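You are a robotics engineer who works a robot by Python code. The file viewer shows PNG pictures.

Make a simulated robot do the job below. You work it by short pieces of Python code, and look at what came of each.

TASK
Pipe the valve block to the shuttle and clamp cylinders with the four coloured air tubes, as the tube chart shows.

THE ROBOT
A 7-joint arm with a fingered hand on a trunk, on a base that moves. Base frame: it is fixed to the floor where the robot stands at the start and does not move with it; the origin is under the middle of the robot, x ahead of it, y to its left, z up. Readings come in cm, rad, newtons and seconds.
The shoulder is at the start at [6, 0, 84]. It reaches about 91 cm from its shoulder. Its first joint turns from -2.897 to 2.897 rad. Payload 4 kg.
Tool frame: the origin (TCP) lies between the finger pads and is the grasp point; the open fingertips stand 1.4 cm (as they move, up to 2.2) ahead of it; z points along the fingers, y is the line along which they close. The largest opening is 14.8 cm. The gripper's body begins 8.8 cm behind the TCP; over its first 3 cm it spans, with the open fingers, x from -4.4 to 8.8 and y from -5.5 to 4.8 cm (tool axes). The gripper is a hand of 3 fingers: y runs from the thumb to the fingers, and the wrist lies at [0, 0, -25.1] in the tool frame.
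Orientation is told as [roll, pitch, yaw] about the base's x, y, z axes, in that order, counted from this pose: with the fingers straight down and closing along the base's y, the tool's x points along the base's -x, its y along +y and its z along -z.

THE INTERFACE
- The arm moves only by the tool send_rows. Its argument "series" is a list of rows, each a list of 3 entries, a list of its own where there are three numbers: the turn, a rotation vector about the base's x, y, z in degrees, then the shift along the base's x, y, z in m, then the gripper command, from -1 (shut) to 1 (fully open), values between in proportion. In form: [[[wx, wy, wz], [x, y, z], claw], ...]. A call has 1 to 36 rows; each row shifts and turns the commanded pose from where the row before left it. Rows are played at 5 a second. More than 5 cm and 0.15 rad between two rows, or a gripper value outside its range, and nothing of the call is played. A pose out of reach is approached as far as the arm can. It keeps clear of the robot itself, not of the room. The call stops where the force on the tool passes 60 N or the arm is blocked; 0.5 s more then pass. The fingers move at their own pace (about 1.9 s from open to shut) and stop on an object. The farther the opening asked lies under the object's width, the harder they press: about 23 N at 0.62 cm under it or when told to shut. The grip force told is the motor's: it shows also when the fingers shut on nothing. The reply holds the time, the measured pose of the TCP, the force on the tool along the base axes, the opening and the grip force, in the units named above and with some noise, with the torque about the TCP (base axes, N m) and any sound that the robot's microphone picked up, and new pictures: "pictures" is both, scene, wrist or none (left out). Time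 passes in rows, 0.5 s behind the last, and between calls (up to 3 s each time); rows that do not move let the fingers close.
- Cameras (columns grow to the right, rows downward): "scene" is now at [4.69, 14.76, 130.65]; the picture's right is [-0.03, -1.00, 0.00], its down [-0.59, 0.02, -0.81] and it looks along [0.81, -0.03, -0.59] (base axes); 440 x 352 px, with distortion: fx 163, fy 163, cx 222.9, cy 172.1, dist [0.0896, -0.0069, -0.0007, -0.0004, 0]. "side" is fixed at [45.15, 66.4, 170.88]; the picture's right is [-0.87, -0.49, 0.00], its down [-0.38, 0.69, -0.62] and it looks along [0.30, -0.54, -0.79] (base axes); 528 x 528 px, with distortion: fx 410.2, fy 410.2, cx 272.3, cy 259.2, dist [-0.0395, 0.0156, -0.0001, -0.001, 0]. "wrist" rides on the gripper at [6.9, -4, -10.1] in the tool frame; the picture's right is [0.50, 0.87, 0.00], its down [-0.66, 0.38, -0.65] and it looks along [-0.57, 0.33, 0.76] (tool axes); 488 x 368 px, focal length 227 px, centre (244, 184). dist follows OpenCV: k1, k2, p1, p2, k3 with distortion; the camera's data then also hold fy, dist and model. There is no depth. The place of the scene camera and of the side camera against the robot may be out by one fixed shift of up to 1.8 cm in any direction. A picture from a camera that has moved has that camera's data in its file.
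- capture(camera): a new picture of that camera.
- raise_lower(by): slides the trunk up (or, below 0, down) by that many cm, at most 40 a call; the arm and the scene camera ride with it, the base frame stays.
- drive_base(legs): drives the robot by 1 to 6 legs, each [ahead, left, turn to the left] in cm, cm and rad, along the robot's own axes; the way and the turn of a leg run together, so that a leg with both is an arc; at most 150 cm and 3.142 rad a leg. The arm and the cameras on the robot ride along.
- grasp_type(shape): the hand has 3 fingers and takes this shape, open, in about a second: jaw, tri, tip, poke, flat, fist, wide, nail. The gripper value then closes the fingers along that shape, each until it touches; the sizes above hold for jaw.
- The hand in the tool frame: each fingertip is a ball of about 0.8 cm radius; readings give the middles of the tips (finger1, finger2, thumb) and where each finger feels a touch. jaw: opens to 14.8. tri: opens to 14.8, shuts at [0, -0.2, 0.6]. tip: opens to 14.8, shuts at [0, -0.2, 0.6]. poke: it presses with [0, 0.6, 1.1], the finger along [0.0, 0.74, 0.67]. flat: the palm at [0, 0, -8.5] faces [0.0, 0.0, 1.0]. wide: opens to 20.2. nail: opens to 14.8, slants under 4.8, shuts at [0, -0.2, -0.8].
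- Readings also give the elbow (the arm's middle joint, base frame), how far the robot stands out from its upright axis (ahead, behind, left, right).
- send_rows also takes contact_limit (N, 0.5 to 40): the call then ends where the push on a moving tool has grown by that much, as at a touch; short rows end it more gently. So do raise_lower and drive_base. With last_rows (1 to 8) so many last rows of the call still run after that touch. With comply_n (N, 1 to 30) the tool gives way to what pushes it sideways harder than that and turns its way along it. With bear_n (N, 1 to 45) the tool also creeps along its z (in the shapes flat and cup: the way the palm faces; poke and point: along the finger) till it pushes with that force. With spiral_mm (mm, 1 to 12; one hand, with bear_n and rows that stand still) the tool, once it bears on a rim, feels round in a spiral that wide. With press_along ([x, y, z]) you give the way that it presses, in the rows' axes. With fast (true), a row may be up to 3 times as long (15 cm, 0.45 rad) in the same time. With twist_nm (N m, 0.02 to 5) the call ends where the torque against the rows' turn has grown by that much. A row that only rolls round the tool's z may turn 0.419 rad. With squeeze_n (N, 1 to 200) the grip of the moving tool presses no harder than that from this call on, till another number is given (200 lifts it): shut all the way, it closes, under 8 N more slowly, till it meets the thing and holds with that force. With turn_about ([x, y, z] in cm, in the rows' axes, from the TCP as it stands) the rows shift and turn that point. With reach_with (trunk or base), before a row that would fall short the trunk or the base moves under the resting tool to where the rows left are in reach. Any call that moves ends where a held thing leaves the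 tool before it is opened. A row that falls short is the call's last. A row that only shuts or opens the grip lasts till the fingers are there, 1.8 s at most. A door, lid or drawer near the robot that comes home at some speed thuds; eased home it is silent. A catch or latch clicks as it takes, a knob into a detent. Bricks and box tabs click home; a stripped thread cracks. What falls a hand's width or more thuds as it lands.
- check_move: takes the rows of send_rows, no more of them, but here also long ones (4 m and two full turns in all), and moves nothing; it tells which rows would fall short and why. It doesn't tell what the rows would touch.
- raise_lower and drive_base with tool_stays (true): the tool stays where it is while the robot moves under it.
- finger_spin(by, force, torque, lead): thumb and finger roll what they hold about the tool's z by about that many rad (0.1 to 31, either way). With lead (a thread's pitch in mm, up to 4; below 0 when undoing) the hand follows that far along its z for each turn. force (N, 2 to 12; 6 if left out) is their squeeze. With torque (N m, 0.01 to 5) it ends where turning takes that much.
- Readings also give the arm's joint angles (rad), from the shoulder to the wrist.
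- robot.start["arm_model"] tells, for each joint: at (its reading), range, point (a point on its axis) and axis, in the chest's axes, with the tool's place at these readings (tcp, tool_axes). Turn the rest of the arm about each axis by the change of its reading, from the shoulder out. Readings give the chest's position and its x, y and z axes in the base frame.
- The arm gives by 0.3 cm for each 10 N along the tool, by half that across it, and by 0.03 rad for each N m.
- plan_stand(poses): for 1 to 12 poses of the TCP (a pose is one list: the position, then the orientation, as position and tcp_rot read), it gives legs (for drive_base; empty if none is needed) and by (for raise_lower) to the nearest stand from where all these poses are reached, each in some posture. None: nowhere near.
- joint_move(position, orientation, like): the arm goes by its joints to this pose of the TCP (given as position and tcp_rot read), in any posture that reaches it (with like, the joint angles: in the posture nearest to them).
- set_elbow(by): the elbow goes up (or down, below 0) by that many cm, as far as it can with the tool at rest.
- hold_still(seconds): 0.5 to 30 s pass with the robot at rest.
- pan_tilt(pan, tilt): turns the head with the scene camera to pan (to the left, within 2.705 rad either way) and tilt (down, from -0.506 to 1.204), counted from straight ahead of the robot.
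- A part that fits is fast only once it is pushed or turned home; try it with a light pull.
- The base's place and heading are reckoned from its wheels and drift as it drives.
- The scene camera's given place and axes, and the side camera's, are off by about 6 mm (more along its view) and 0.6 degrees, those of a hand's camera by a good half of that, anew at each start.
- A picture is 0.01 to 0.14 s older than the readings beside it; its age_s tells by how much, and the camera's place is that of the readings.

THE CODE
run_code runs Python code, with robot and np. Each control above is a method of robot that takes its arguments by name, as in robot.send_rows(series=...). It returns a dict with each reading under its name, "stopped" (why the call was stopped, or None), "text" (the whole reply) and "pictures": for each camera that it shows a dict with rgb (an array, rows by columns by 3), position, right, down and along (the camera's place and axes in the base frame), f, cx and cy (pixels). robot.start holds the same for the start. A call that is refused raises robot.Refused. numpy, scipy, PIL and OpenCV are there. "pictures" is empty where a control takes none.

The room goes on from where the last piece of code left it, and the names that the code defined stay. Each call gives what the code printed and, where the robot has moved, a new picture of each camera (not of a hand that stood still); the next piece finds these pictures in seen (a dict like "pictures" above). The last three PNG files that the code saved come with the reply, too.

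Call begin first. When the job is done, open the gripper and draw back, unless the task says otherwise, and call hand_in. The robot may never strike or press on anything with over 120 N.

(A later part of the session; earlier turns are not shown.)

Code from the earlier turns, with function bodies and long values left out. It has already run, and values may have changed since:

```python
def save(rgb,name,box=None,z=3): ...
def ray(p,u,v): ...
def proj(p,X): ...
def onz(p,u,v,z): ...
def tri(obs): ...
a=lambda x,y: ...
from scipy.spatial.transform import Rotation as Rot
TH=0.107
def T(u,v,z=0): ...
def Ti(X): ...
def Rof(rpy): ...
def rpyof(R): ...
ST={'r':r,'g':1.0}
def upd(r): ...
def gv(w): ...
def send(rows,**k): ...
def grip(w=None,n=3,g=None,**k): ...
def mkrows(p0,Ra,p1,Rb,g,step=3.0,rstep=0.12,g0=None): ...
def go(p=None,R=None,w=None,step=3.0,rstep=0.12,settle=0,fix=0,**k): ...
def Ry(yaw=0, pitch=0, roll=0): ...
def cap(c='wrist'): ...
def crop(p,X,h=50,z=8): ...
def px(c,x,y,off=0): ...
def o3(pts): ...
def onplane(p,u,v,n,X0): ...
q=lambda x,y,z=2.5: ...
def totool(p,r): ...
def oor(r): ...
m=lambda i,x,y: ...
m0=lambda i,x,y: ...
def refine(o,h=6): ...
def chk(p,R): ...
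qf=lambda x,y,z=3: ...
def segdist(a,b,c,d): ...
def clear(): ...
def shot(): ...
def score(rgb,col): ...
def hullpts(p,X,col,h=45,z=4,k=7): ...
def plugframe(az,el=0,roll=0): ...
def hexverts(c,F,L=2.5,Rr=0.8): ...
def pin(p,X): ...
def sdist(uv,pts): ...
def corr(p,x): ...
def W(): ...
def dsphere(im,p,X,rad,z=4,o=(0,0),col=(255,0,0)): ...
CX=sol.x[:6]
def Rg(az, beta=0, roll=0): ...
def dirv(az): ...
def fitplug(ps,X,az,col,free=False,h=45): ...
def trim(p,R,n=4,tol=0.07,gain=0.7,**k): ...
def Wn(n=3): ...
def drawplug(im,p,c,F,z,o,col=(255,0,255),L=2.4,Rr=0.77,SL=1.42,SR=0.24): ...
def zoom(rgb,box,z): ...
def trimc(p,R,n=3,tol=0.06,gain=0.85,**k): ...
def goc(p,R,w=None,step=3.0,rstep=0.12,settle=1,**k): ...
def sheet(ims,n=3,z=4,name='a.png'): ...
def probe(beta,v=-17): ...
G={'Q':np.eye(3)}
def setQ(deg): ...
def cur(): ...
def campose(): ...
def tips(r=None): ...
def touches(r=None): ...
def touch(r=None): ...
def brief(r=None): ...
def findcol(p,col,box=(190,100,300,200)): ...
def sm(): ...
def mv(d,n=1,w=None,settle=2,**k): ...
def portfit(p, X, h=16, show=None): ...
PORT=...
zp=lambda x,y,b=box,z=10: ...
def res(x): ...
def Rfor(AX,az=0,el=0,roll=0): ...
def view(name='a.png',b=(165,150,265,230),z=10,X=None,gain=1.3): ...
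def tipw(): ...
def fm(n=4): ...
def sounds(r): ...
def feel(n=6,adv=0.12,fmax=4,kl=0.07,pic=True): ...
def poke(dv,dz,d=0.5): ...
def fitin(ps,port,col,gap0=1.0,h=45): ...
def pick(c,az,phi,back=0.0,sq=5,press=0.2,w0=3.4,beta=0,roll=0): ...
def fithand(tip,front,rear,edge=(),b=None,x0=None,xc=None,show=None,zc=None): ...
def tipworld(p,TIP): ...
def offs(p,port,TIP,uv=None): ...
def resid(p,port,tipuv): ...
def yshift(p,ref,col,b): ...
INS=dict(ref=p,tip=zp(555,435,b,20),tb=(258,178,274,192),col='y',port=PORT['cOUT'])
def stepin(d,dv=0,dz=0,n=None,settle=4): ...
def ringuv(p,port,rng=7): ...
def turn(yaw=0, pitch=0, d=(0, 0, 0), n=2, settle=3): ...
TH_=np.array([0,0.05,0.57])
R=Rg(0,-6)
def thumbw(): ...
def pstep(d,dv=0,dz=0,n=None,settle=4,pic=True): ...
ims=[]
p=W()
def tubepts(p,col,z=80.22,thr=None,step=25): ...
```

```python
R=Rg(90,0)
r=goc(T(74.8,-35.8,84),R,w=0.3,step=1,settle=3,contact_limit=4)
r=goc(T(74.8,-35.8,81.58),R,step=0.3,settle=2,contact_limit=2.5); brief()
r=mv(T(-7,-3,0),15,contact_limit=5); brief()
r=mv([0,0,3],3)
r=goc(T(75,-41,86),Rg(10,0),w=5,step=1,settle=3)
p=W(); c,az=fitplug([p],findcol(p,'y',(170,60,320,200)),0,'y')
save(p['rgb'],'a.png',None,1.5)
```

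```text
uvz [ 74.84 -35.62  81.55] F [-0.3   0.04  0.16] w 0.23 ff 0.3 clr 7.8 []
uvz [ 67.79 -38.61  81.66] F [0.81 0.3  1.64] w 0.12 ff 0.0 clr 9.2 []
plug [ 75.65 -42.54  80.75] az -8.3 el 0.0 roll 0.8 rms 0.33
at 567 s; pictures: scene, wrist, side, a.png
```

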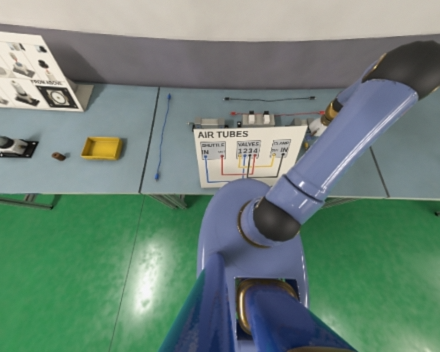

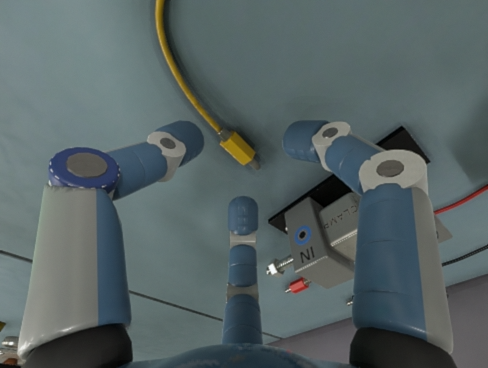

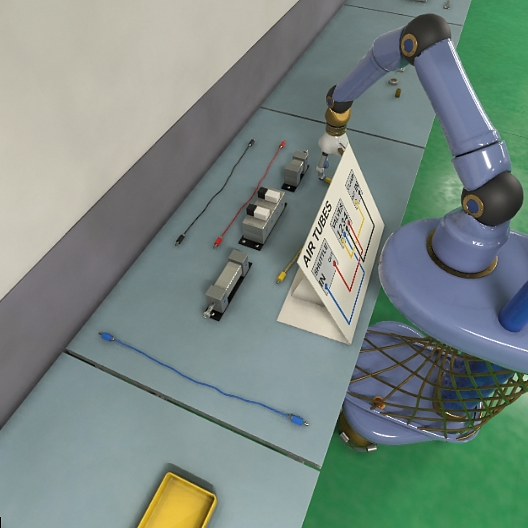

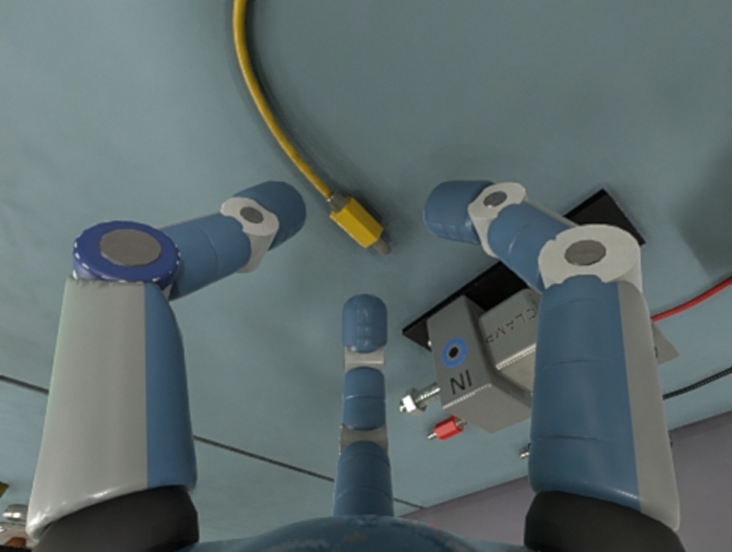

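```python
upd(robot.grasp_type(shape='nail')); ST['g']=1.0; r=grip(3.2,n=6); touch()
PN=np.array([0,0.85,-0.8])
pp=c-0.3*dirv(az); pp[2]=81.0
R=Rg(az+16,0); tgt=pp-R@PN
r=goc(tgt+[0,0,2.0],R,step=0.8,rstep=0.1,settle=2,contact_limit=4); trimc(tgt+[0,0,2.0],R,n=2); ims=[sm()]
r=goc(tgt-[0,0,0.3],R,step=0.15,contact_limit=3,settle=2); brief(); touch(); print('   aim',Ti(tgt),'at',Ti(campose()[0])); ims.append(sm())
sheet(ims,2,4)
```

```text
tips [[2.13, 1.16, -0.81], [-2.02, 1.16, -0.88], [0.02, -2.29, -0.79]] touch [None, None, None]
uvz [ 74.61 -42.38  80.11] F [ 0.44 -0.36  0.3 ] w 3.17 ff 0.1 clr 11.5 []
   tips [[2.13, 1.16, -0.81], [-2.02, 1.16, -0.88], [0.02, -2.29, -0.79]] touch [None, None, None]
   aim [ 74.51 -42.61  80.2 ] at [ 74.65 -42.47  80.08]
at 579 s; pictures: scene, wrist, side, a.png
```

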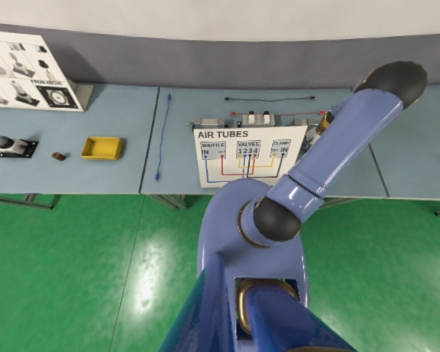

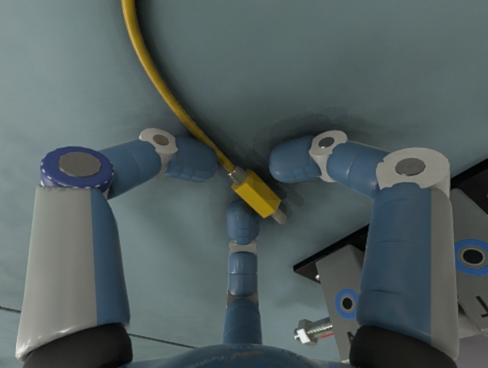

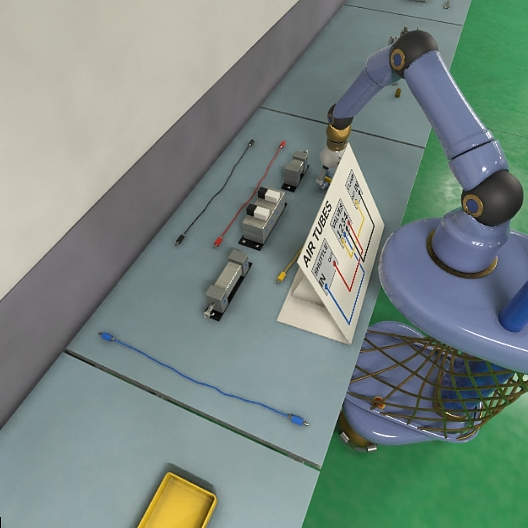

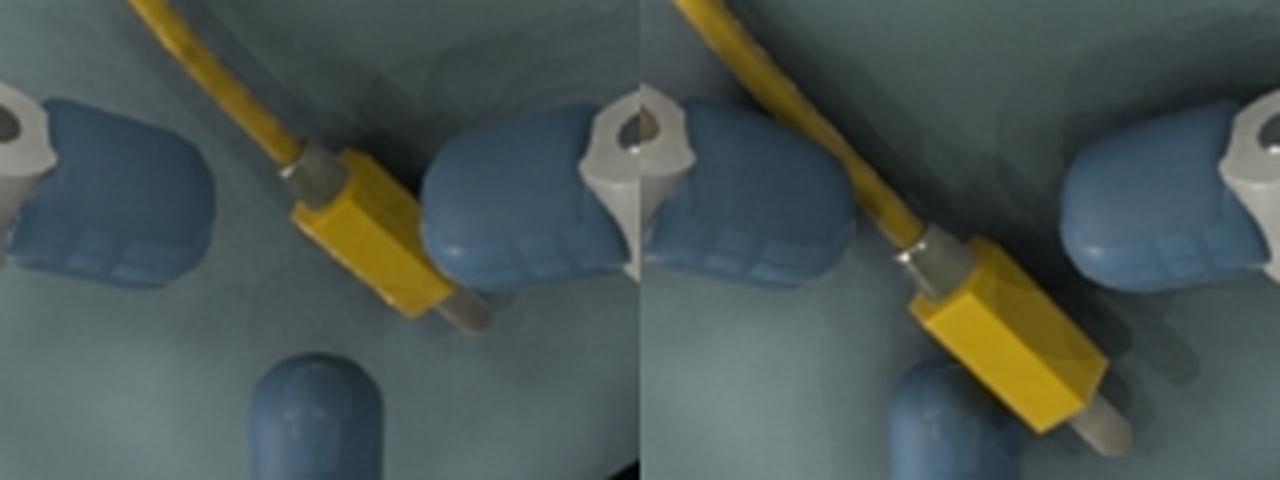

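```python
def sm(): return shot()['rgb'][120:240,164:324]
p=W(); c2,az2=fitplug([p],c,az,'y'); P0,Ra=campose(); ch=Ra.T@(c2-P0); print('in hand',ch,Ra.T@dirv(az2))
r=mv([0,0,-0.4],4,contact_limit=2.5); brief(); touch(); ims=[sm()]
r=grip(2.3,n=4,squeeze_n=5); brief(); touch(); ims.append(sm())
r=grip(0.6,n=5); brief(); touch(); ims.append(sm())
for dz in (0.7,3):
    r=mv([0,0,dz],4); brief(); touch(); ims.append(sm())
sheet(ims,3,4)
```

```text
plug [ 75.8  -42.72  80.75] az -12.8 el 0.0 roll 17.9 rms 0.74
in hand [-0.4   1.11 -0.66] [-0.35  0.94  0.  ]
uvz [ 74.69 -42.47  79.93] F [-0.2   0.02  2.8 ] w 3.17 ff 0.0 clr 11.5 ['stopped in row 4: the force on the tool changed by as much as was aske']
   tips [[2.13, 1.16, -0.81], [-2.02, 1.16, -0.88], [0.02, -2.29, -0.79]] touch [[1.74, 0.92, -0.01], [-1.65, 0.88, 0.08], None]
uvz [ 74.68 -42.49  79.93] F [-0.19  0.06  1.05] w 2.24 ff 0.1 clr 11.5 []
   tips [[1.71, 0.99, -0.76], [-1.69, 0.87, -0.82], [0.0, -2.01, -0.82]] touch [None, [-1.52, 0.88, 0.02], [0.03, -1.88, 0.02]]
uvz [ 74.7  -42.47  79.91] F [0.09 0.33 1.93] w 1.5 ff 3.9 clr 11.5 []
   tips [[1.48, 0.83, -0.69], [-1.44, 0.67, -0.86], [0.0, -1.46, -0.88]] touch [[0.99, 0.62, -0.58], [-0.76, 0.9, -0.69], [0.2, -0.66, -0.83]]
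uvz [ 74.49 -42.5   80.68] F [ 0.23 -0.01 -0.52] w 1.56 ff 3.5 clr 11.8 []
   tips [[1.48, 0.83, -0.69], [-1.44, 0.67, -0.86], [0.0, -1.46, -0.88]] touch [[1.02, 0.59, -0.68], [-0.82, 0.94, -0.69], [0.22, -0.67, -0.82]]
uvz [ 74.56 -42.25  83.54] F [0.27 0.32 0.07] w 1.56 ff 3.7 clr 12.9 []
   tips [[1.48, 0.83, -0.69], [-1.44, 0.67, -0.86], [0.0, -1.46, -0.88]] touch [[1.01, 0.64, -0.69], [-0.73, 0.92, -0.7], [0.27, -0.68, -0.86]]
at 586 s; pictures: scene, wrist, side, a.png
```

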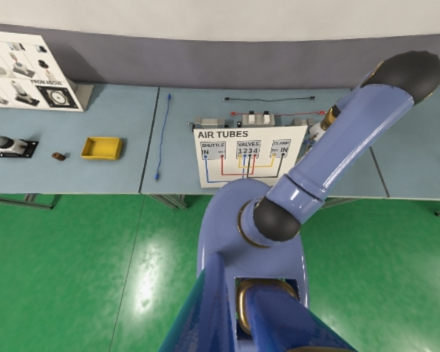

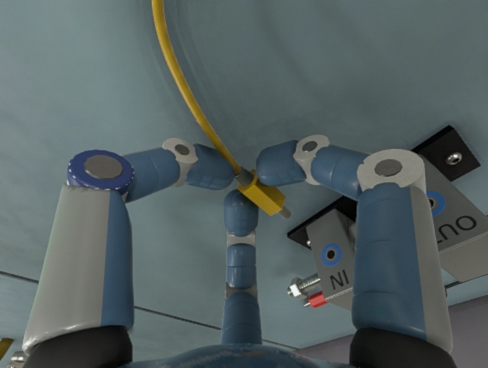

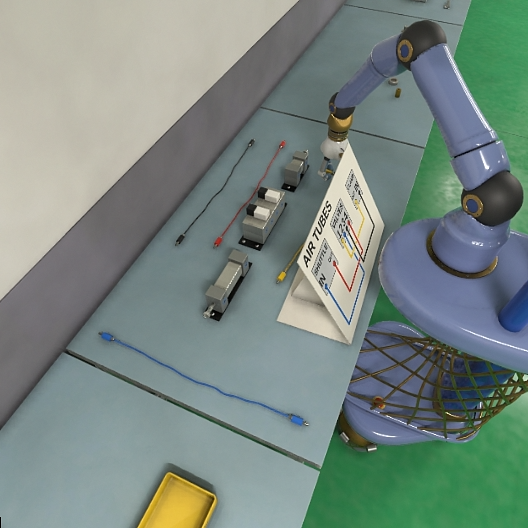

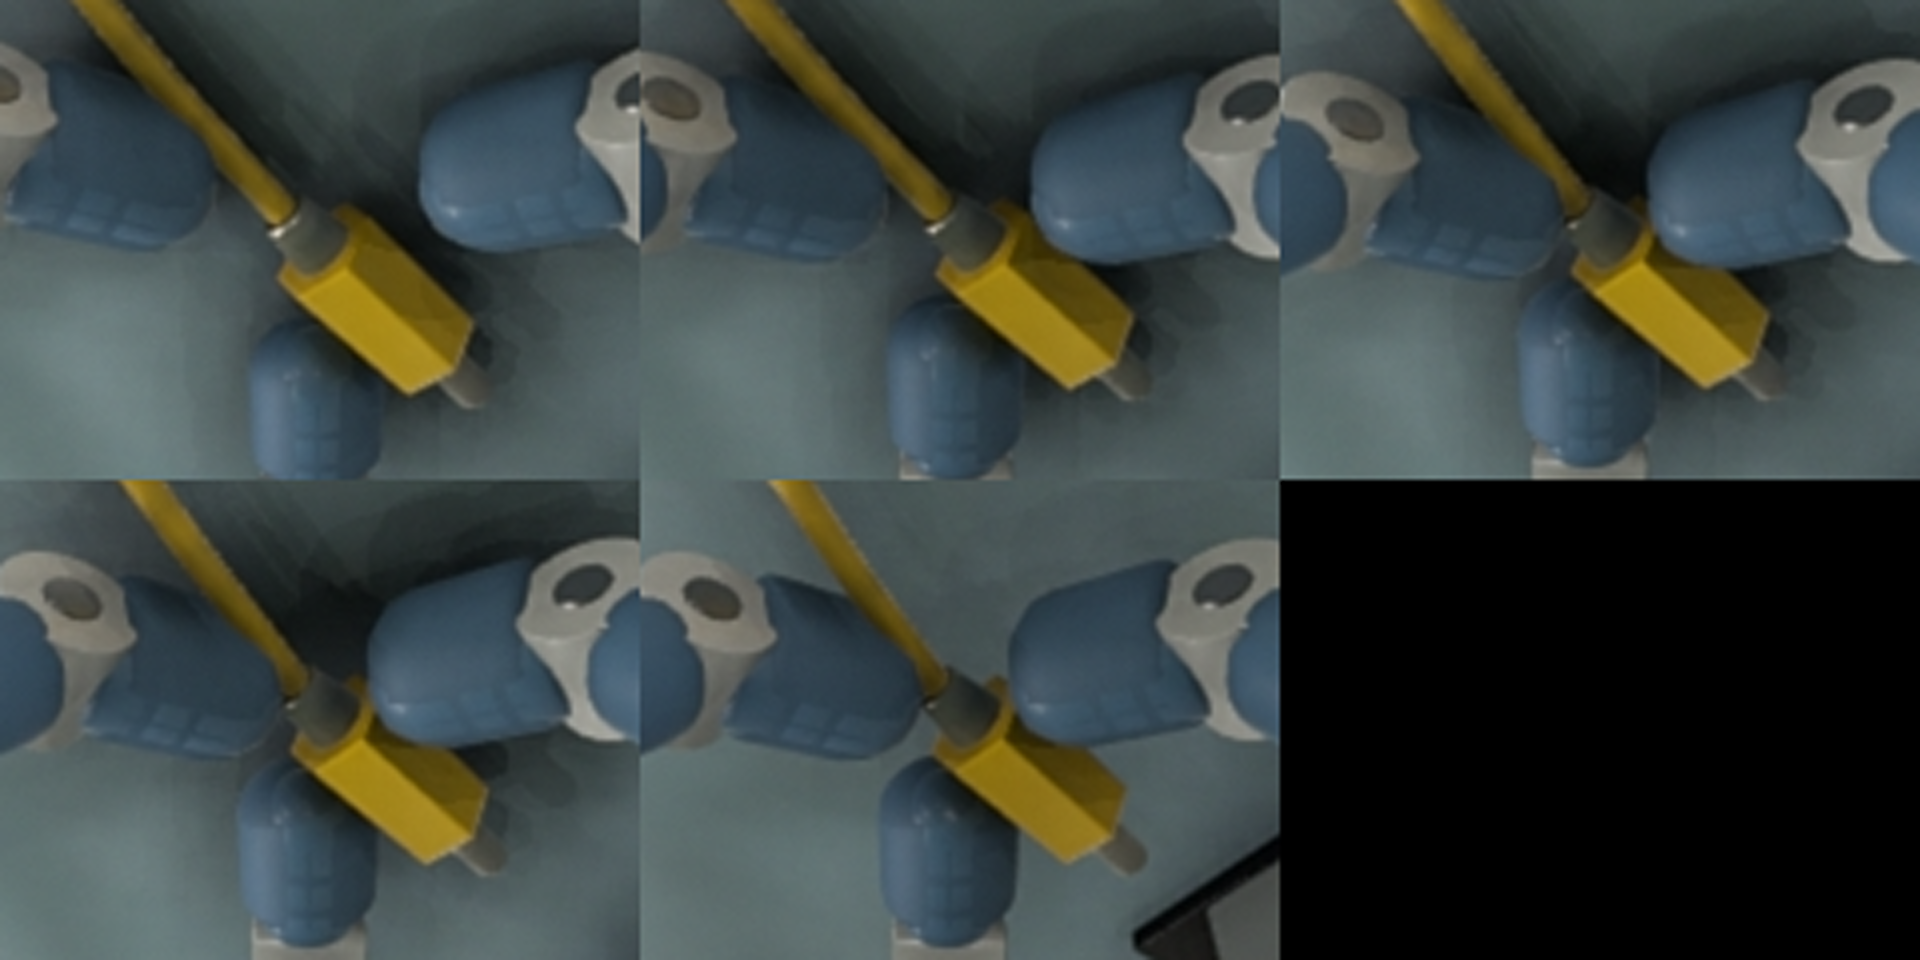

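```python
p=Wn(3); CT=G['CT']
for n,(x,y,h) in dict(dip=(181,149,.85),pip=(102,167,1.0)).items(): print(n,onplane(CT,x,y,[1,0,0],[h,0,0]))
def onu(o,u): return Ti(onplane(corr(o[0],CX),o[1],o[2],dirv(0),T(u,0)))
print('sol2',onu(m(4,1181,293),84.45),onu(m(4,1243,293),84.45),onu(m(4,1198,255),84.45),onu(m(4,1256,255),84.45))
print('sol1',onu(m(5,611,738),84.45),onu(m(5,674,738),84.45),onu(m(5,594,706),84.45))
print('block',onu(m(5,375,694),84.1),onu(m(4,1481,250),84.1),onu(m(4,1469,174),84.1))
print('cOUT blk',onu(m(7,421,1163),84.1),onu(m(7,493,1163),84.1),'cIN blk',onu(m(8,1376,1163),84.1),onu(m(8,1446,1163),84.1),'barrel',onu(m(7,350,1155),84.45),onu(m(7,360,1113),84.45))
print('sOUT blk',onu(m(3,514,238),84.1),onu(m(3,588,238),84.1),'sIN blk',onu(m0(0,279,342),84.1),onu(m0(0,352,342),84.1))
box=(215,150,315,230); im0=np.clip(zoom(p['rgb'],box,10)*1.6,0,255).astype(np.uint8); save(im0,'a.png',None,1)
```

```text
dip [ 0.85 -3.62 -1.46]
pip [ 1.   -5.61 -4.29]
sol2 [ 84.45 -21.63  89.71] [ 84.45 -19.05  89.71] [ 84.45 -21.71  87.4 ] [ 84.45 -19.06  87.39]
sol1 [ 84.45 -14.92  89.55] [ 84.45 -12.28  89.57] [ 84.45 -15.17  87.59]
block [ 84.1 -25.1  87.1] [84.1  -8.79 87.4 ] [84.1  -8.45 81.04]
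cOUT blk [ 84.1  -38.62  86.95] [ 84.1  -35.43  86.94] cIN blk [ 84.1  -45.46  87.02] [ 84.1  -42.38  87.01] barrel [ 84.45 -41.99  86.02] [ 84.45 -42.12  82.73]
sOUT blk [84.1   0.03 87.18] [84.1   3.37 87.16] sIN blk [84.1  13.61 87.88] [84.1  17.01 87.86]
at 586 s; pictures: a.png
```

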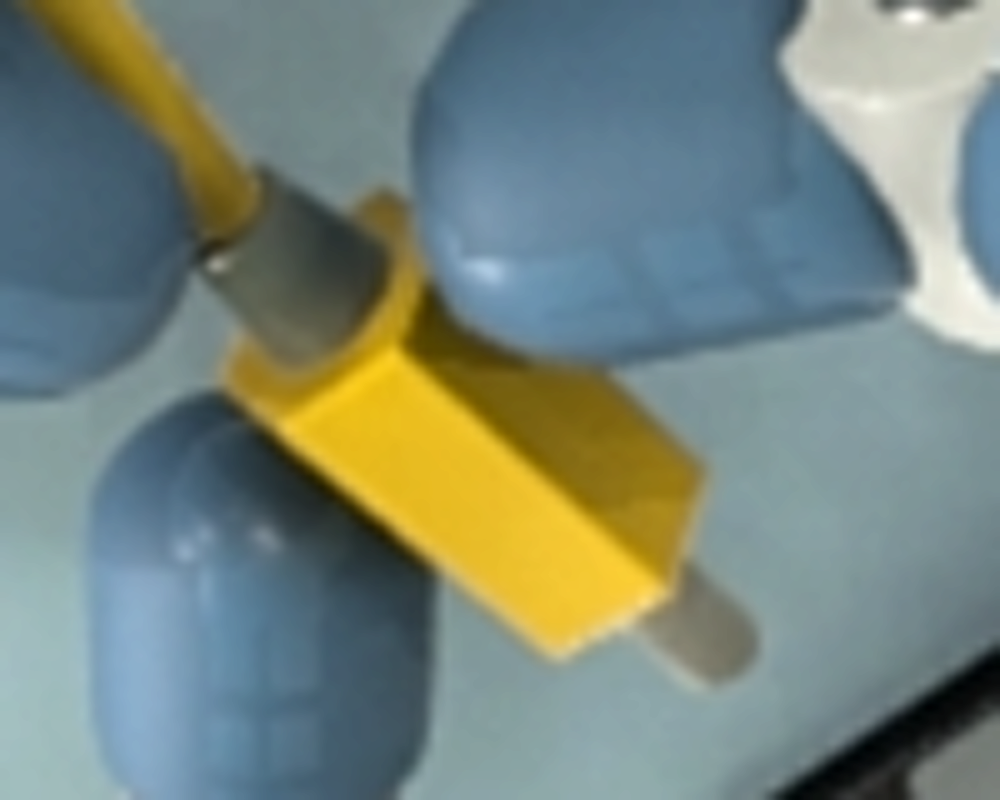

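```python
TIP,AX=fithand((712,640),[(558,660),(668,592),(706,470)],[(222,378),(288,428),(397,345),(385,190)],[(400,530)],xc=0.1,zc=-0.72,show=im0)
BOX=[((84.1,90,-25.3,-8.6,80,87.15)),(84.45,90,-14.55,-11.9,87,89.55),(84.45,90,-22.1,-19.45,87,89.55),
 (84.05,88.4,-38.65,-35.42,80,87.0),(84.05,88.4,-45.48,-42.25,80,87.0),(84.45,88,-42.3,-38.6,82.6,86.1),
 (84.15,88.4,0.6,3.85,80,87.05),(84.15,88.4,13.0,16.2,80,87.05),(84.5,88,3.8,13.0,82.6,86.1),(85.7,86.9,16,22,83.7,84.9)]
def fingerpts(shape,rho):
    out=[]
    for k,an in enumerate((30,150,270)):
        e=np.array([np.cos(np.radians(an)),np.sin(np.radians(an)),0]); r_=rho[k] if hasattr(rho,'__len__') else rho
        J=[(r_,-0.82,.83),(r_+2.2,-1.46,.95),(r_*0.5+4.9,-4.3,1.0),(4.3,-9.3,1.1)] if shape=='nail' else [(r_,.5,.83),(r_+1.35,-1.6,.95),(r_*0.6+3.7,-4.4,1.0),(4.3,-9.3,1.1)]
        for a_,b_ in zip(J[:-1],J[1:]):
            for t in np.linspace(0,1,9):
                x=np.array(a_)*(1-t)+np.array(b_)*t; out.append(np.r_[e*x[0]+[0,0,x[1]],x[2]])
    return np.array(out)
ZT=Rot.from_euler('z',-TH).as_matrix()
def maxdepth(port,TIP,R,FP):
    # how far the tip can pass the face before a finger meets a block
    X=(FP[:,:3]-TIP)@(ZT@R).T+Ti(port); rr=FP[:,3]; best=9
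    for b_ in BOX:
        dv=np.maximum(0,np.maximum(b_[2]-X[:,1],X[:,1]-b_[3])); dz=np.maximum(0,np.maximum(b_[4]-X[:,2],X[:,2]-b_[5]))
        h=rr**2-dv**2-dz**2; m_=h>0
        if m_.any(): best=min(best,(b_[0]-X[m_,0]-np.sqrt(h[m_])).min())
    return best
def Rrel(phi,back):
    return Rg(0)@Rot.from_euler('z',np.radians(-phi)).as_matrix()
FP=fingerpts('nail',(1.65,1.6,1.46))
for k in('cOUT','v2','v4'):
    print(k,[(ro,round(maxdepth(PORT[k],TIP,Rfor(AX,roll=ro),FP),2)) for ro in(-45,-35,-25,-15,0,15,25,35)])
```

```text
c [-0.09  1.22 -0.74] yaw,el,roll [19.34  1.05 -2.32] rms 0.26 tip [-0.96  3.71 -0.7 ]
cOUT [(-45, np.float64(-0.23)), (-35, np.float64(-0.33)), (-25, np.float64(-0.3)), (-15, np.float64(0.11)), (0, np.float64(-0.27)), (15, np.float64(-1.37)), (25, np.float64(-1.44)), (35, np.float64(-1.44))]
v2 [(-45, np.float64(-0.79)), (-35, np.float64(-0.45)), (-25, np.float64(-0.59)), (-15, np.float64(-0.8)), (0, np.float64(-1.23)), (15, np.float64(-1.49)), (25, np.float64(-1.49)), (35, np.float64(-1.49))]
v4 [(-45, np.float64(-0.72)), (-35, np.float64(-0.45)), (-25, np.float64(-0.59)), (-15, np.float64(-0.75)), (0, np.float64(-0.24)), (15, np.float64(-0.0)), (25, np.float64(-0.0)), (35, np.float64(-0.07))]
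at 586 s; pictures: a.png
```

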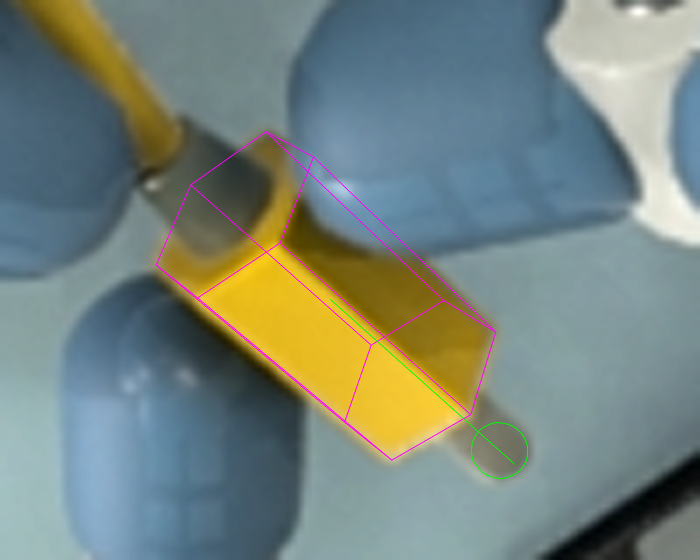

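```python
P0,R=campose()
r=goc(np.r_[P0[:2],80.6],R,step=0.6,settle=0); r=mv([0,0,-0.6],4,contact_limit=2.5); brief()
r=grip(3.4,n=4); r=mv([0,0,4],4)
setQ(120)
def look(c,az,col,phi=19,h=3.2,w=4.0):
    sgn=1 if abs(G['Q'][0,0]-1)<1e-6 else -1
    R=Rg(az+sgn*phi); r=goc(np.r_[c[:2],80+h]-dirv(az+sgn*phi)*0.2,R,w=w,step=1.2,rstep=0.12,settle=3,contact_limit=4); p=Wn(2)
    return fitplug([p],findcol(p,col,(200,100,290,200)),az,col)
c,az=look(T(75.7,-42.6,80.75),-12,'y')
def npick(c,az,phi=19,back=0.3,beta=0,sq=5,w0=3.2,roll=0,lat=0):
    sgn=1 if abs(G['Q'][0,0]-1)<1e-6 else -1
    pp=c-back*dirv(az)+lat*dirv(az+90); pp[2]=80.85+max(0,-np.sin(np.radians(beta)))*2.0
    R=Rg(az)@Rot.from_euler('x',np.radians(0)).as_matrix()
    R=Rg(az,beta,roll)@Rot.from_euler('z',np.radians(-sgn*phi)).as_matrix(); tgt=pp-R@PN
    r=goc(tgt+[0,0,1.8],R,w=w0,step=0.8,rstep=0.1,settle=2,contact_limit=4); trimc(tgt+[0,0,1.8],R,n=2)
    r=goc(tgt+[0,0,0.25],R,step=0.3,contact_limit=3,settle=2); brief()
    p=Wn(2); P0,Ra=campose()
    try:
        c2,az2=fitplug([p],c,az,INS['col']); e=(c2-c)-(P0-tgt); e[2]=0; print('   err',Ti(e))
        if np.linalg.norm(e)<0.6 and np.linalg.norm(e)>0.08: mv(e*0.9,1)
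    except Exception as ex: print(ex)
    r=mv([0,0,-0.6],6,contact_limit=2.5); brief(); touch()
    ims=[sm()]
    r=grip(2.3,n=4,squeeze_n=sq); ims.append(sm())
    r=grip(0.6,n=5); brief(); touch(); ims.append(sm())
    return ims
ims=npick(c,az,19,0.4)
for dz in (0.7,3):
    r=mv([0,0,dz],4); ims.append(sm())
brief(); touch(); sheet(ims,5,2.5,'b.png')
box=(173,150,273,230); p=Wn(3); im0=np.clip(zoom(p['rgb'],box,10)*1.6,0,255).astype(np.uint8); save(im0,'a.png',None,1)
```

```text
uvz [ 74.63 -42.3   80.1 ] F [-0.33 -0.31  0.06] w 1.56 ff 3.9 clr 11.5 []
plug [ 75.94 -42.23  80.75] az -11.5 el 0.0 roll 1.1 rms 0.30
uvz [ 74.64 -41.77  80.38] F [-0.06  0.32  0.04] w 3.18 ff 0.0 clr 11.7 []
plug [ 76.01 -42.33  80.75] az -11.8 el 0.0 roll -2.5 rms 0.53
   err [ 0.19 -0.12  0.  ]
uvz [ 74.88 -41.88  79.93] F [ 0.19 -0.12  1.6 ] w 3.19 ff 0.0 clr 11.7 ['stopped in row 7: the force on the tool changed by as much as was aske']
   tips [[-0.04, -2.41, -0.84], [2.01, 1.2, -0.83], [-2.14, 1.22, -0.84]] touch [[0.17, -1.92, -0.06], [1.85, 0.64, 0.06], None]
uvz [ 74.88 -41.9   79.96] F [ 0.35 -0.4   1.55] w 1.77 ff 5.5 clr 11.6 []
   tips [[0.0, -1.29, -1.04], [1.25, 0.69, -0.92], [-1.47, 0.86, -0.84]] touch [None, [0.81, 0.8, -0.74], [-1.07, 0.73, -0.65]]
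uvz [ 74.94 -41.83  83.66] F [-0.54 -0.04  0.11] w 1.71 ff 5.4 clr 13.0 []
   tips [[0.0, -1.29, -1.04], [1.3, 0.71, -1.04], [-1.47, 0.86, -0.84]] touch [None, [0.69, 0.8, -0.56], [-0.9, 0.69, -0.59]]
at 607 s; pictures: scene, wrist, side, b.png, a.png
```

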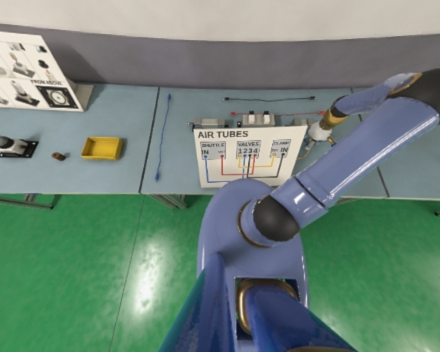

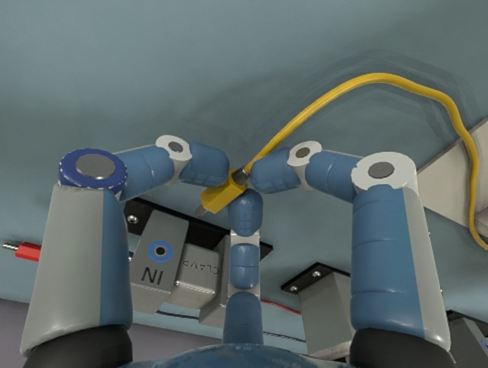

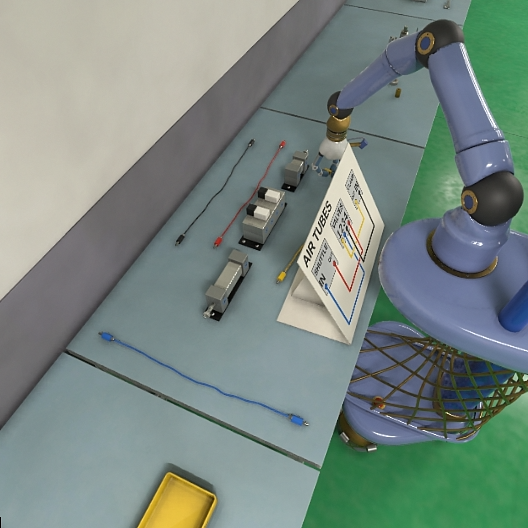

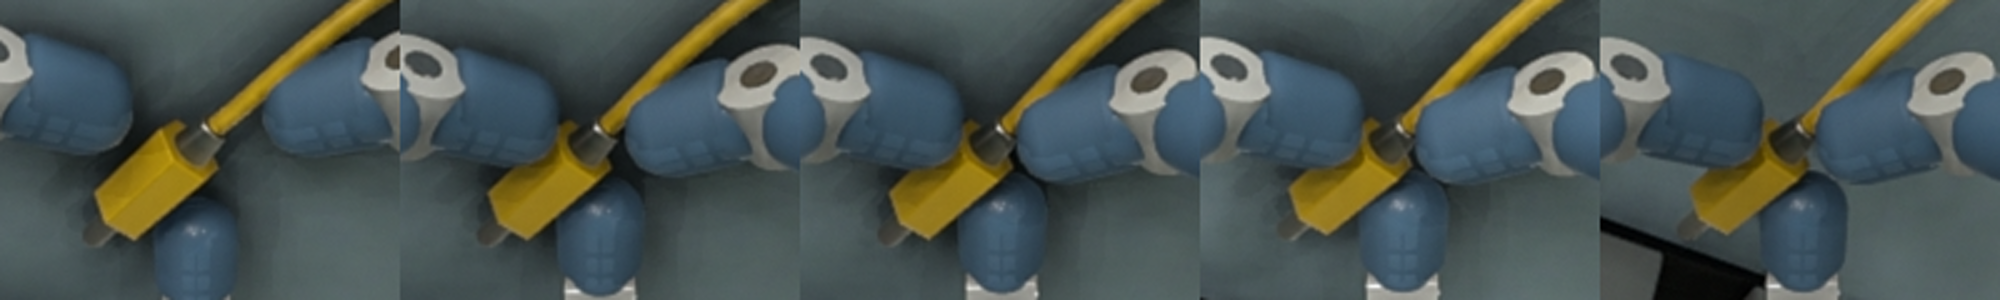

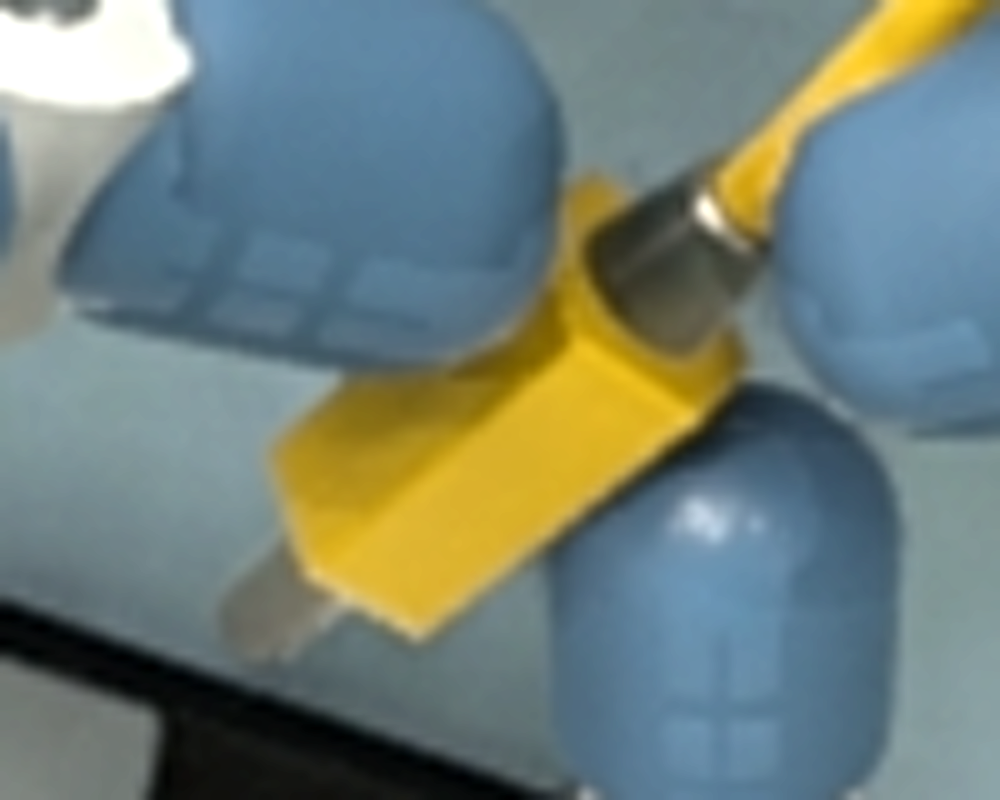

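```python
TIP,AX=fithand((264,618),[(420,640),(308,572),(268,462)],[(582,335),(700,415),(748,362),(582,172)],[(560,528)],zc=-0.65,show=im0)
FP=fingerpts('nail',(1.5,1.7,1.3))
print([(ro,round(float(maxdepth(PORT['cOUT'],TIP,Rfor(AX,roll=ro),FP)),2)) for ro in(-35,-25,-15,-8,0,15)])
```

```text
c [ 0.05  1.35 -0.57] yaw,el,roll [-18.66   1.35  58.31] rms 0.34 tip [ 0.9   3.85 -0.51]
[(-35, 1.15), (-25, 1.27), (-15, 1.31), (-8, 1.28), (0, 1.19), (15, 0.8)]
at 607 s; pictures: a.png
```

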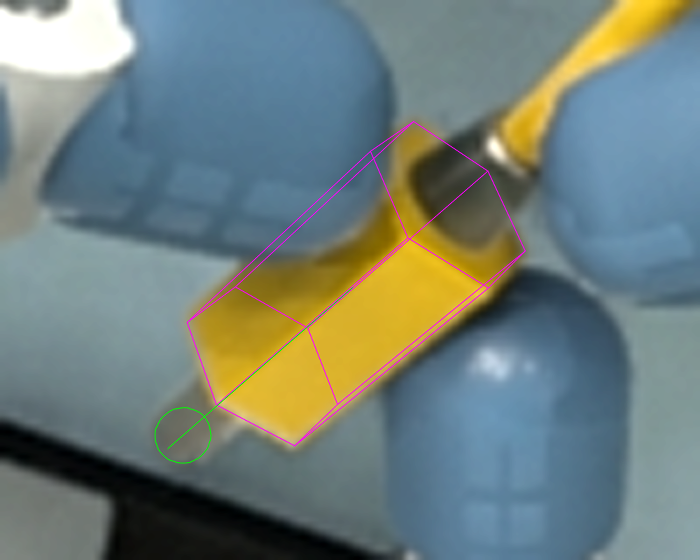

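```python
def front(port,roll=0,el=0,az=0,dist=1.3):
    R=Rfor(AX,az,el,roll); tgt=port-dirv(0)*dist-R@TIP
    r=goc(tgt-dirv(0)*1.5,R,step=0.6,rstep=0.07,settle=1,contact_limit=4)
    if r['stopped'] or oor(r): return None
    r=goc(tgt,R,step=0.3,settle=2,contact_limit=3); trimc(tgt,R,n=1); brief(); return R
def offs(p,port,TIP):
    uv,qq=ringuv(p,port); o,d=ray(p,*uv); X=o+d*((port-o)@d)
    return Ti(X-tipworld(p,TIP)),qq
R=front(PORT['cOUT'],roll=-5)
p,im0=view(b=(160,165,260,245),X=PORT['cOUT'],gain=1.5); print(offs(p,PORT['cOUT'],TIP)); touch()
```

```text
uvz [ 78.79 -36.81  83.79] F [-0.31 -0.97 -0.9 ] w 1.71 ff 5.1 clr 10.0 []
(array([ 1.28,  0.09, -0.22]), np.float64(0.9994782393108482))
   tips [[0.0, -1.29, -1.04], [1.3, 0.71, -1.04], [-1.47, 0.86, -0.84]] touch [None, [0.62, 0.72, -0.5], [-1.0, 0.65, -0.61]]
at 612 s; pictures: scene, wrist, side, a.png
```

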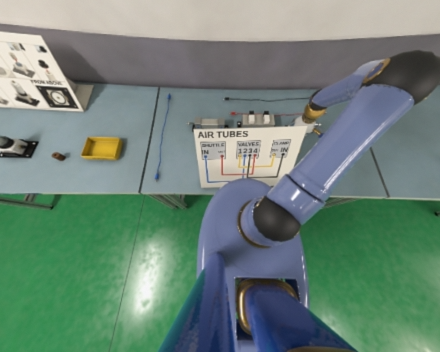

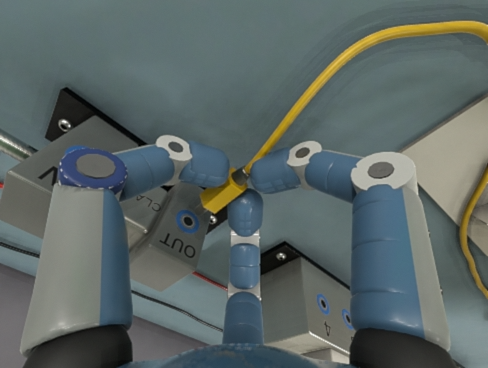

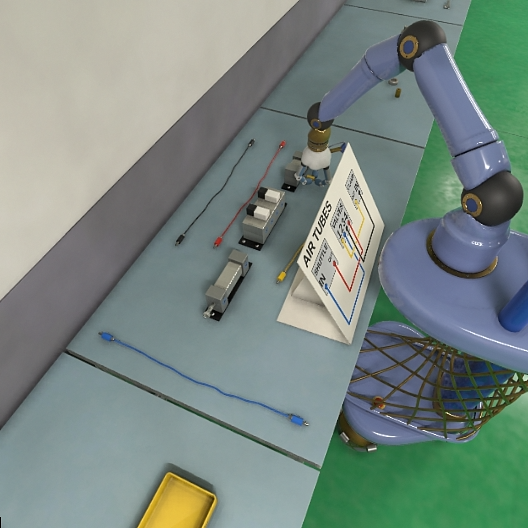

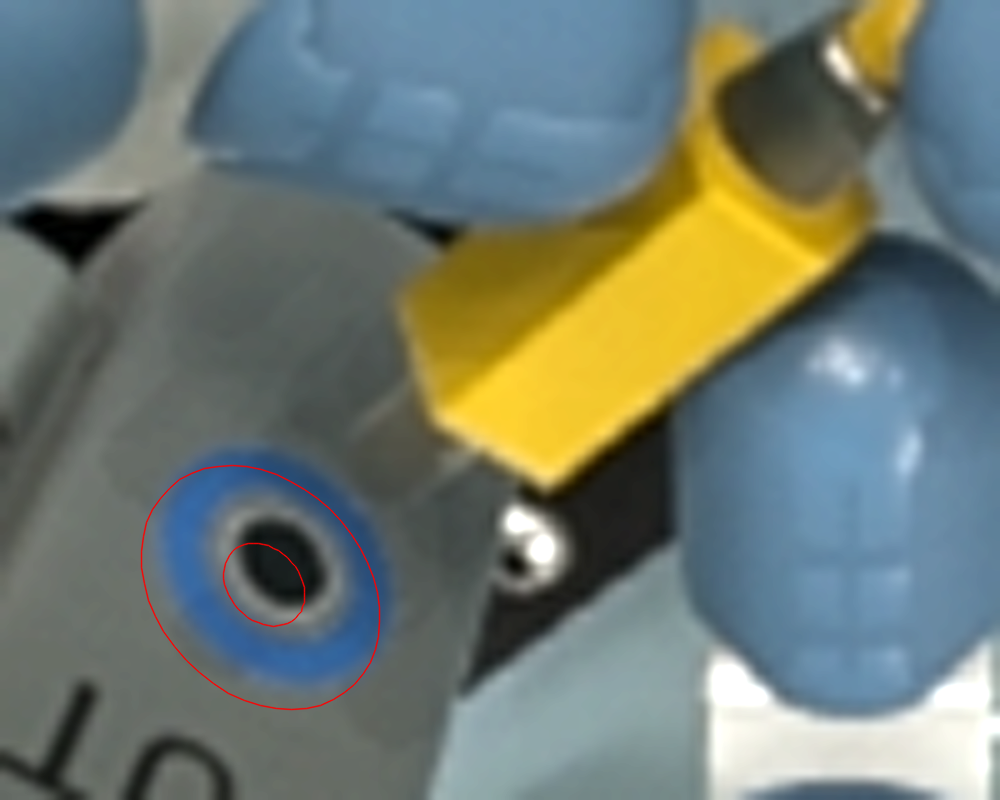

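```python
import inspect
print(INS.keys(), {k:v for k,v in INS.items() if k!='ref'})
print(TIP,AX)
brief()
```

```text
dict_keys(['ref', 'tip', 'tb', 'col', 'port', 'ab', 'k']) {'tip': array([285.05, 185.05]), 'tb': (256, 176, 272, 191), 'col': 'y', 'port': array([ 87.52, -27.84,  84.25]), 'ab': array([0.05, 0.04]), 'k': array([ 0.39, -0.52])}
[ 0.9   3.85 -0.51] [0.32 0.95 0.02]
uvz [ 78.79 -36.81  83.79] F [-0.31 -0.97 -0.9 ] w 1.71 ff 5.1 clr 10.0 []
at 612 s; pictures: none, as the robot has not moved
```

```python
vb=(160,180,250,260)
p=Wn(2)
print(offs(p,PORT['cOUT'],TIP))
print(pin(p,tipworld(p,TIP)), pin(p,PORT['cOUT']))
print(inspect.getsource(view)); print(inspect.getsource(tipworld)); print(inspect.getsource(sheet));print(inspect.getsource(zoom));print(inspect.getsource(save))
p,im=view('a',(150,150,300,260),6,gain=1.6)
```

```text
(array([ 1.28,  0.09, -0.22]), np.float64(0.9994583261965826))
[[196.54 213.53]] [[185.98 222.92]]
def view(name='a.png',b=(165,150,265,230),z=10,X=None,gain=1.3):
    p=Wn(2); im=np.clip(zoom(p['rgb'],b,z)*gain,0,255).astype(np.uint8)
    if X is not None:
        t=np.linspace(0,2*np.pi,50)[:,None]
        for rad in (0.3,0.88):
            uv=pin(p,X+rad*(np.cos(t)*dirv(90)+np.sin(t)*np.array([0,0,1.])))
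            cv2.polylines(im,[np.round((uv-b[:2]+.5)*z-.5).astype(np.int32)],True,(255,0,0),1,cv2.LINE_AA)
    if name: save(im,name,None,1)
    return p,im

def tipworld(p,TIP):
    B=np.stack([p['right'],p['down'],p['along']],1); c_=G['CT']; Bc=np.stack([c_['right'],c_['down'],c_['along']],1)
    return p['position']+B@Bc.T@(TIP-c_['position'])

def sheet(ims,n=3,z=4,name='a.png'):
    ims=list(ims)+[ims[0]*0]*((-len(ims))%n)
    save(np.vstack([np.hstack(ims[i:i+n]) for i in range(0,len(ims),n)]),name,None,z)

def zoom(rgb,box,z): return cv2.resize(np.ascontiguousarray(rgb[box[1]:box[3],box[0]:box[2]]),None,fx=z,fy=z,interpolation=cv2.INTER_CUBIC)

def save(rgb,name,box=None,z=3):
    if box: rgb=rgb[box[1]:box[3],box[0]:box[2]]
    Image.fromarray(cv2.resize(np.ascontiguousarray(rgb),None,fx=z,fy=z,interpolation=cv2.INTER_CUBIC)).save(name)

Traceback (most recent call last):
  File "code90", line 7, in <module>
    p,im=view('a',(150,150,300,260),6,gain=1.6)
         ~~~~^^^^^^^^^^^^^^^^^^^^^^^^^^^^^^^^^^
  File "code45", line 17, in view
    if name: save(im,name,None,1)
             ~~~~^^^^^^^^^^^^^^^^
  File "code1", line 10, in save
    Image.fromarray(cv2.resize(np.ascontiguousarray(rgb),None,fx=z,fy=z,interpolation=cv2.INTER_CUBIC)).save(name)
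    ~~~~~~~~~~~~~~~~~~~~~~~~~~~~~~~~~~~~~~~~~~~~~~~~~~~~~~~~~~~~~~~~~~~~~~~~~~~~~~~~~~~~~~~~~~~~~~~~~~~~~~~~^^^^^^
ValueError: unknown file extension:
at 612 s; pictures: none, as the robot has not moved
```

```python
p,im=view('a.png',(150,150,300,260),6,gain=1.6)
```

```text
at 612 s; pictures: a.png
```

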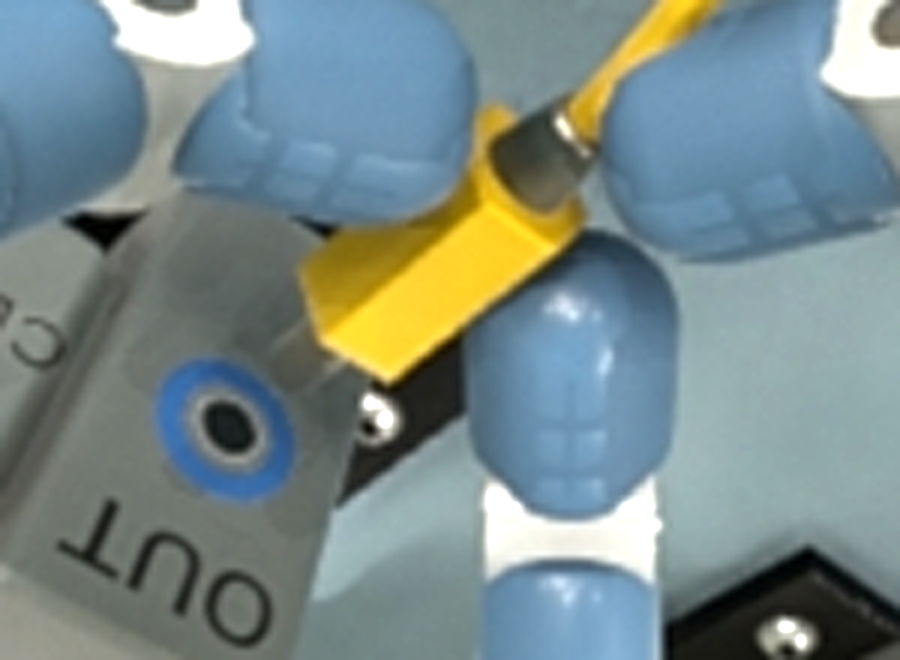

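```python
vb=(165,180,235,245)
INS.update(ref=p,tip=np.array([198.9,211.3]),tb=(197,190,222,216),col='y',port=PORT['cOUT'])
ims=[]
stepin(0.3,0.09,-0.22)
stepin(0.4); print(offs(Wn(2),PORT['cOUT'],TIP))
stepin(0.3); print(offs(Wn(2),PORT['cOUT'],TIP), INS['k'])
sheet(ims,3,1)
```

```text
step 0.30 0.09 -0.22 F [-0.08  0.09 -0.05] w 1.71 ff 4.8 slip [0. 0.] a,b [-1.4  -0.02] q 1.00 [] T -xx
step 0.40 0.00 0.00 F [ 0.17  0.02 -0.16] w 1.71 ff 4.7 slip [0. 0.] a,b [-0.92  0.04] q 0.94 [] T -xx
(array([ 0.63, -0.08, -0.04]), np.float64(0.943650553506298))
step 0.30 0.00 0.00 F [-0.16 -0.05 -0.21] w 1.71 ff 4.7 slip [ 0.   -0.12] a,b [-0.67  0.14] q 0.89 [] T -xx
(array([ 0.28, -0.18,  0.1 ]), np.float64(0.8958860148795722)) [1.11 0.42]
at 616 s; pictures: scene, wrist, side, a.png
```

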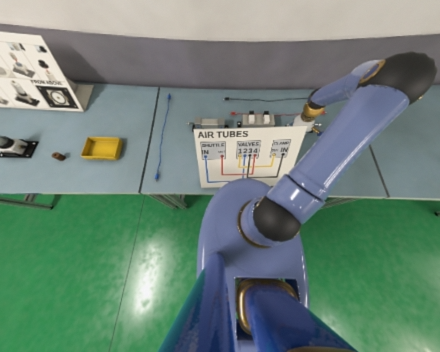

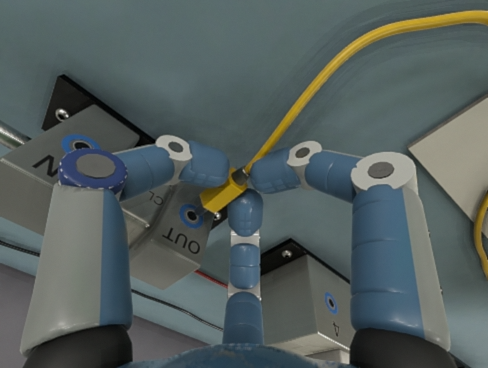

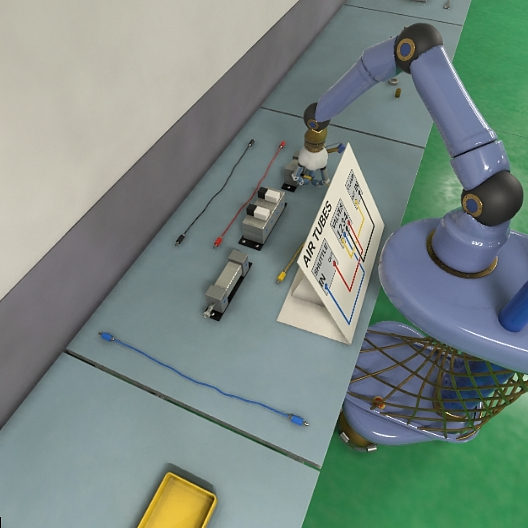

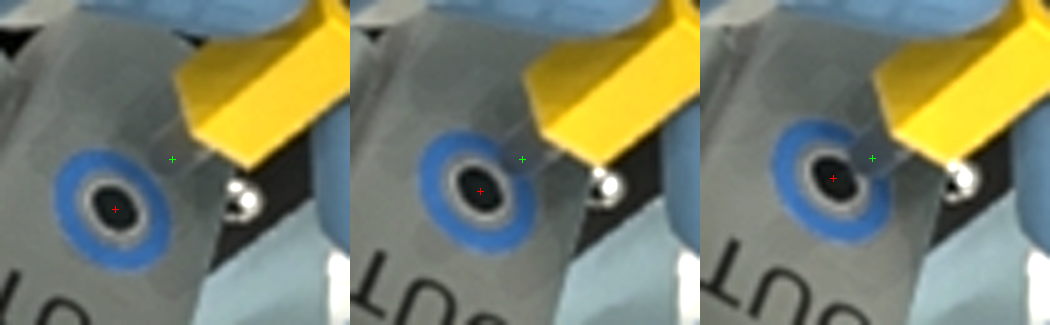

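```python
ims=[]
F=stepin(0.1,-0.13,0.03); print(offs(Wn(2),PORT['cOUT'],TIP))
for i in range(5):
    F=stepin(0.15)
    if abs(F[0])>2.5: break
sheet(ims,3,1)
```

```text
step 0.10 -0.13 0.03 F [-0.14 -0.16 -0.13] w 1.71 ff 5.1 slip [0. 0.] a,b [-0.58 -0.09] q 0.88 [] T -xx
(array([0.11, 0.01, 0.18]), np.float64(0.8720327406471322))
step 0.15 0.00 0.00 F [ 0.23 -0.13 -0.11] w 1.71 ff 4.5 slip [0. 0.] a,b [-0.41 -0.11] q 0.87 [] T -xx
step 0.15 0.00 0.00 F [-0.09 -0.4   0.1 ] w 1.71 ff 4.5 slip [0.38 0.12] a,b [-0.22 -0.06] q 0.84 [] T -xx
step 0.15 0.00 0.00 F [-0.9  -0.26  0.33] w 1.66 ff 5.0 slip [0.25 0.5 ] a,b [-0.08  0.02] q 0.82 [] T xxx
step 0.15 0.00 0.00 F [-1.44  0.09  0.  ] w 1.65 ff 4.6 slip [0.62 0.12] a,b [0.02 0.02] q 0.80 [] T xxx
step 0.15 0.00 0.00 F [-3.47  0.35 -0.62] w 1.67 ff 4.8 slip [ 1.38 -0.75] a,b [0.1  0.02] q 0.76 [] T xxx
at 623 s; pictures: scene, wrist, side, a.png
```

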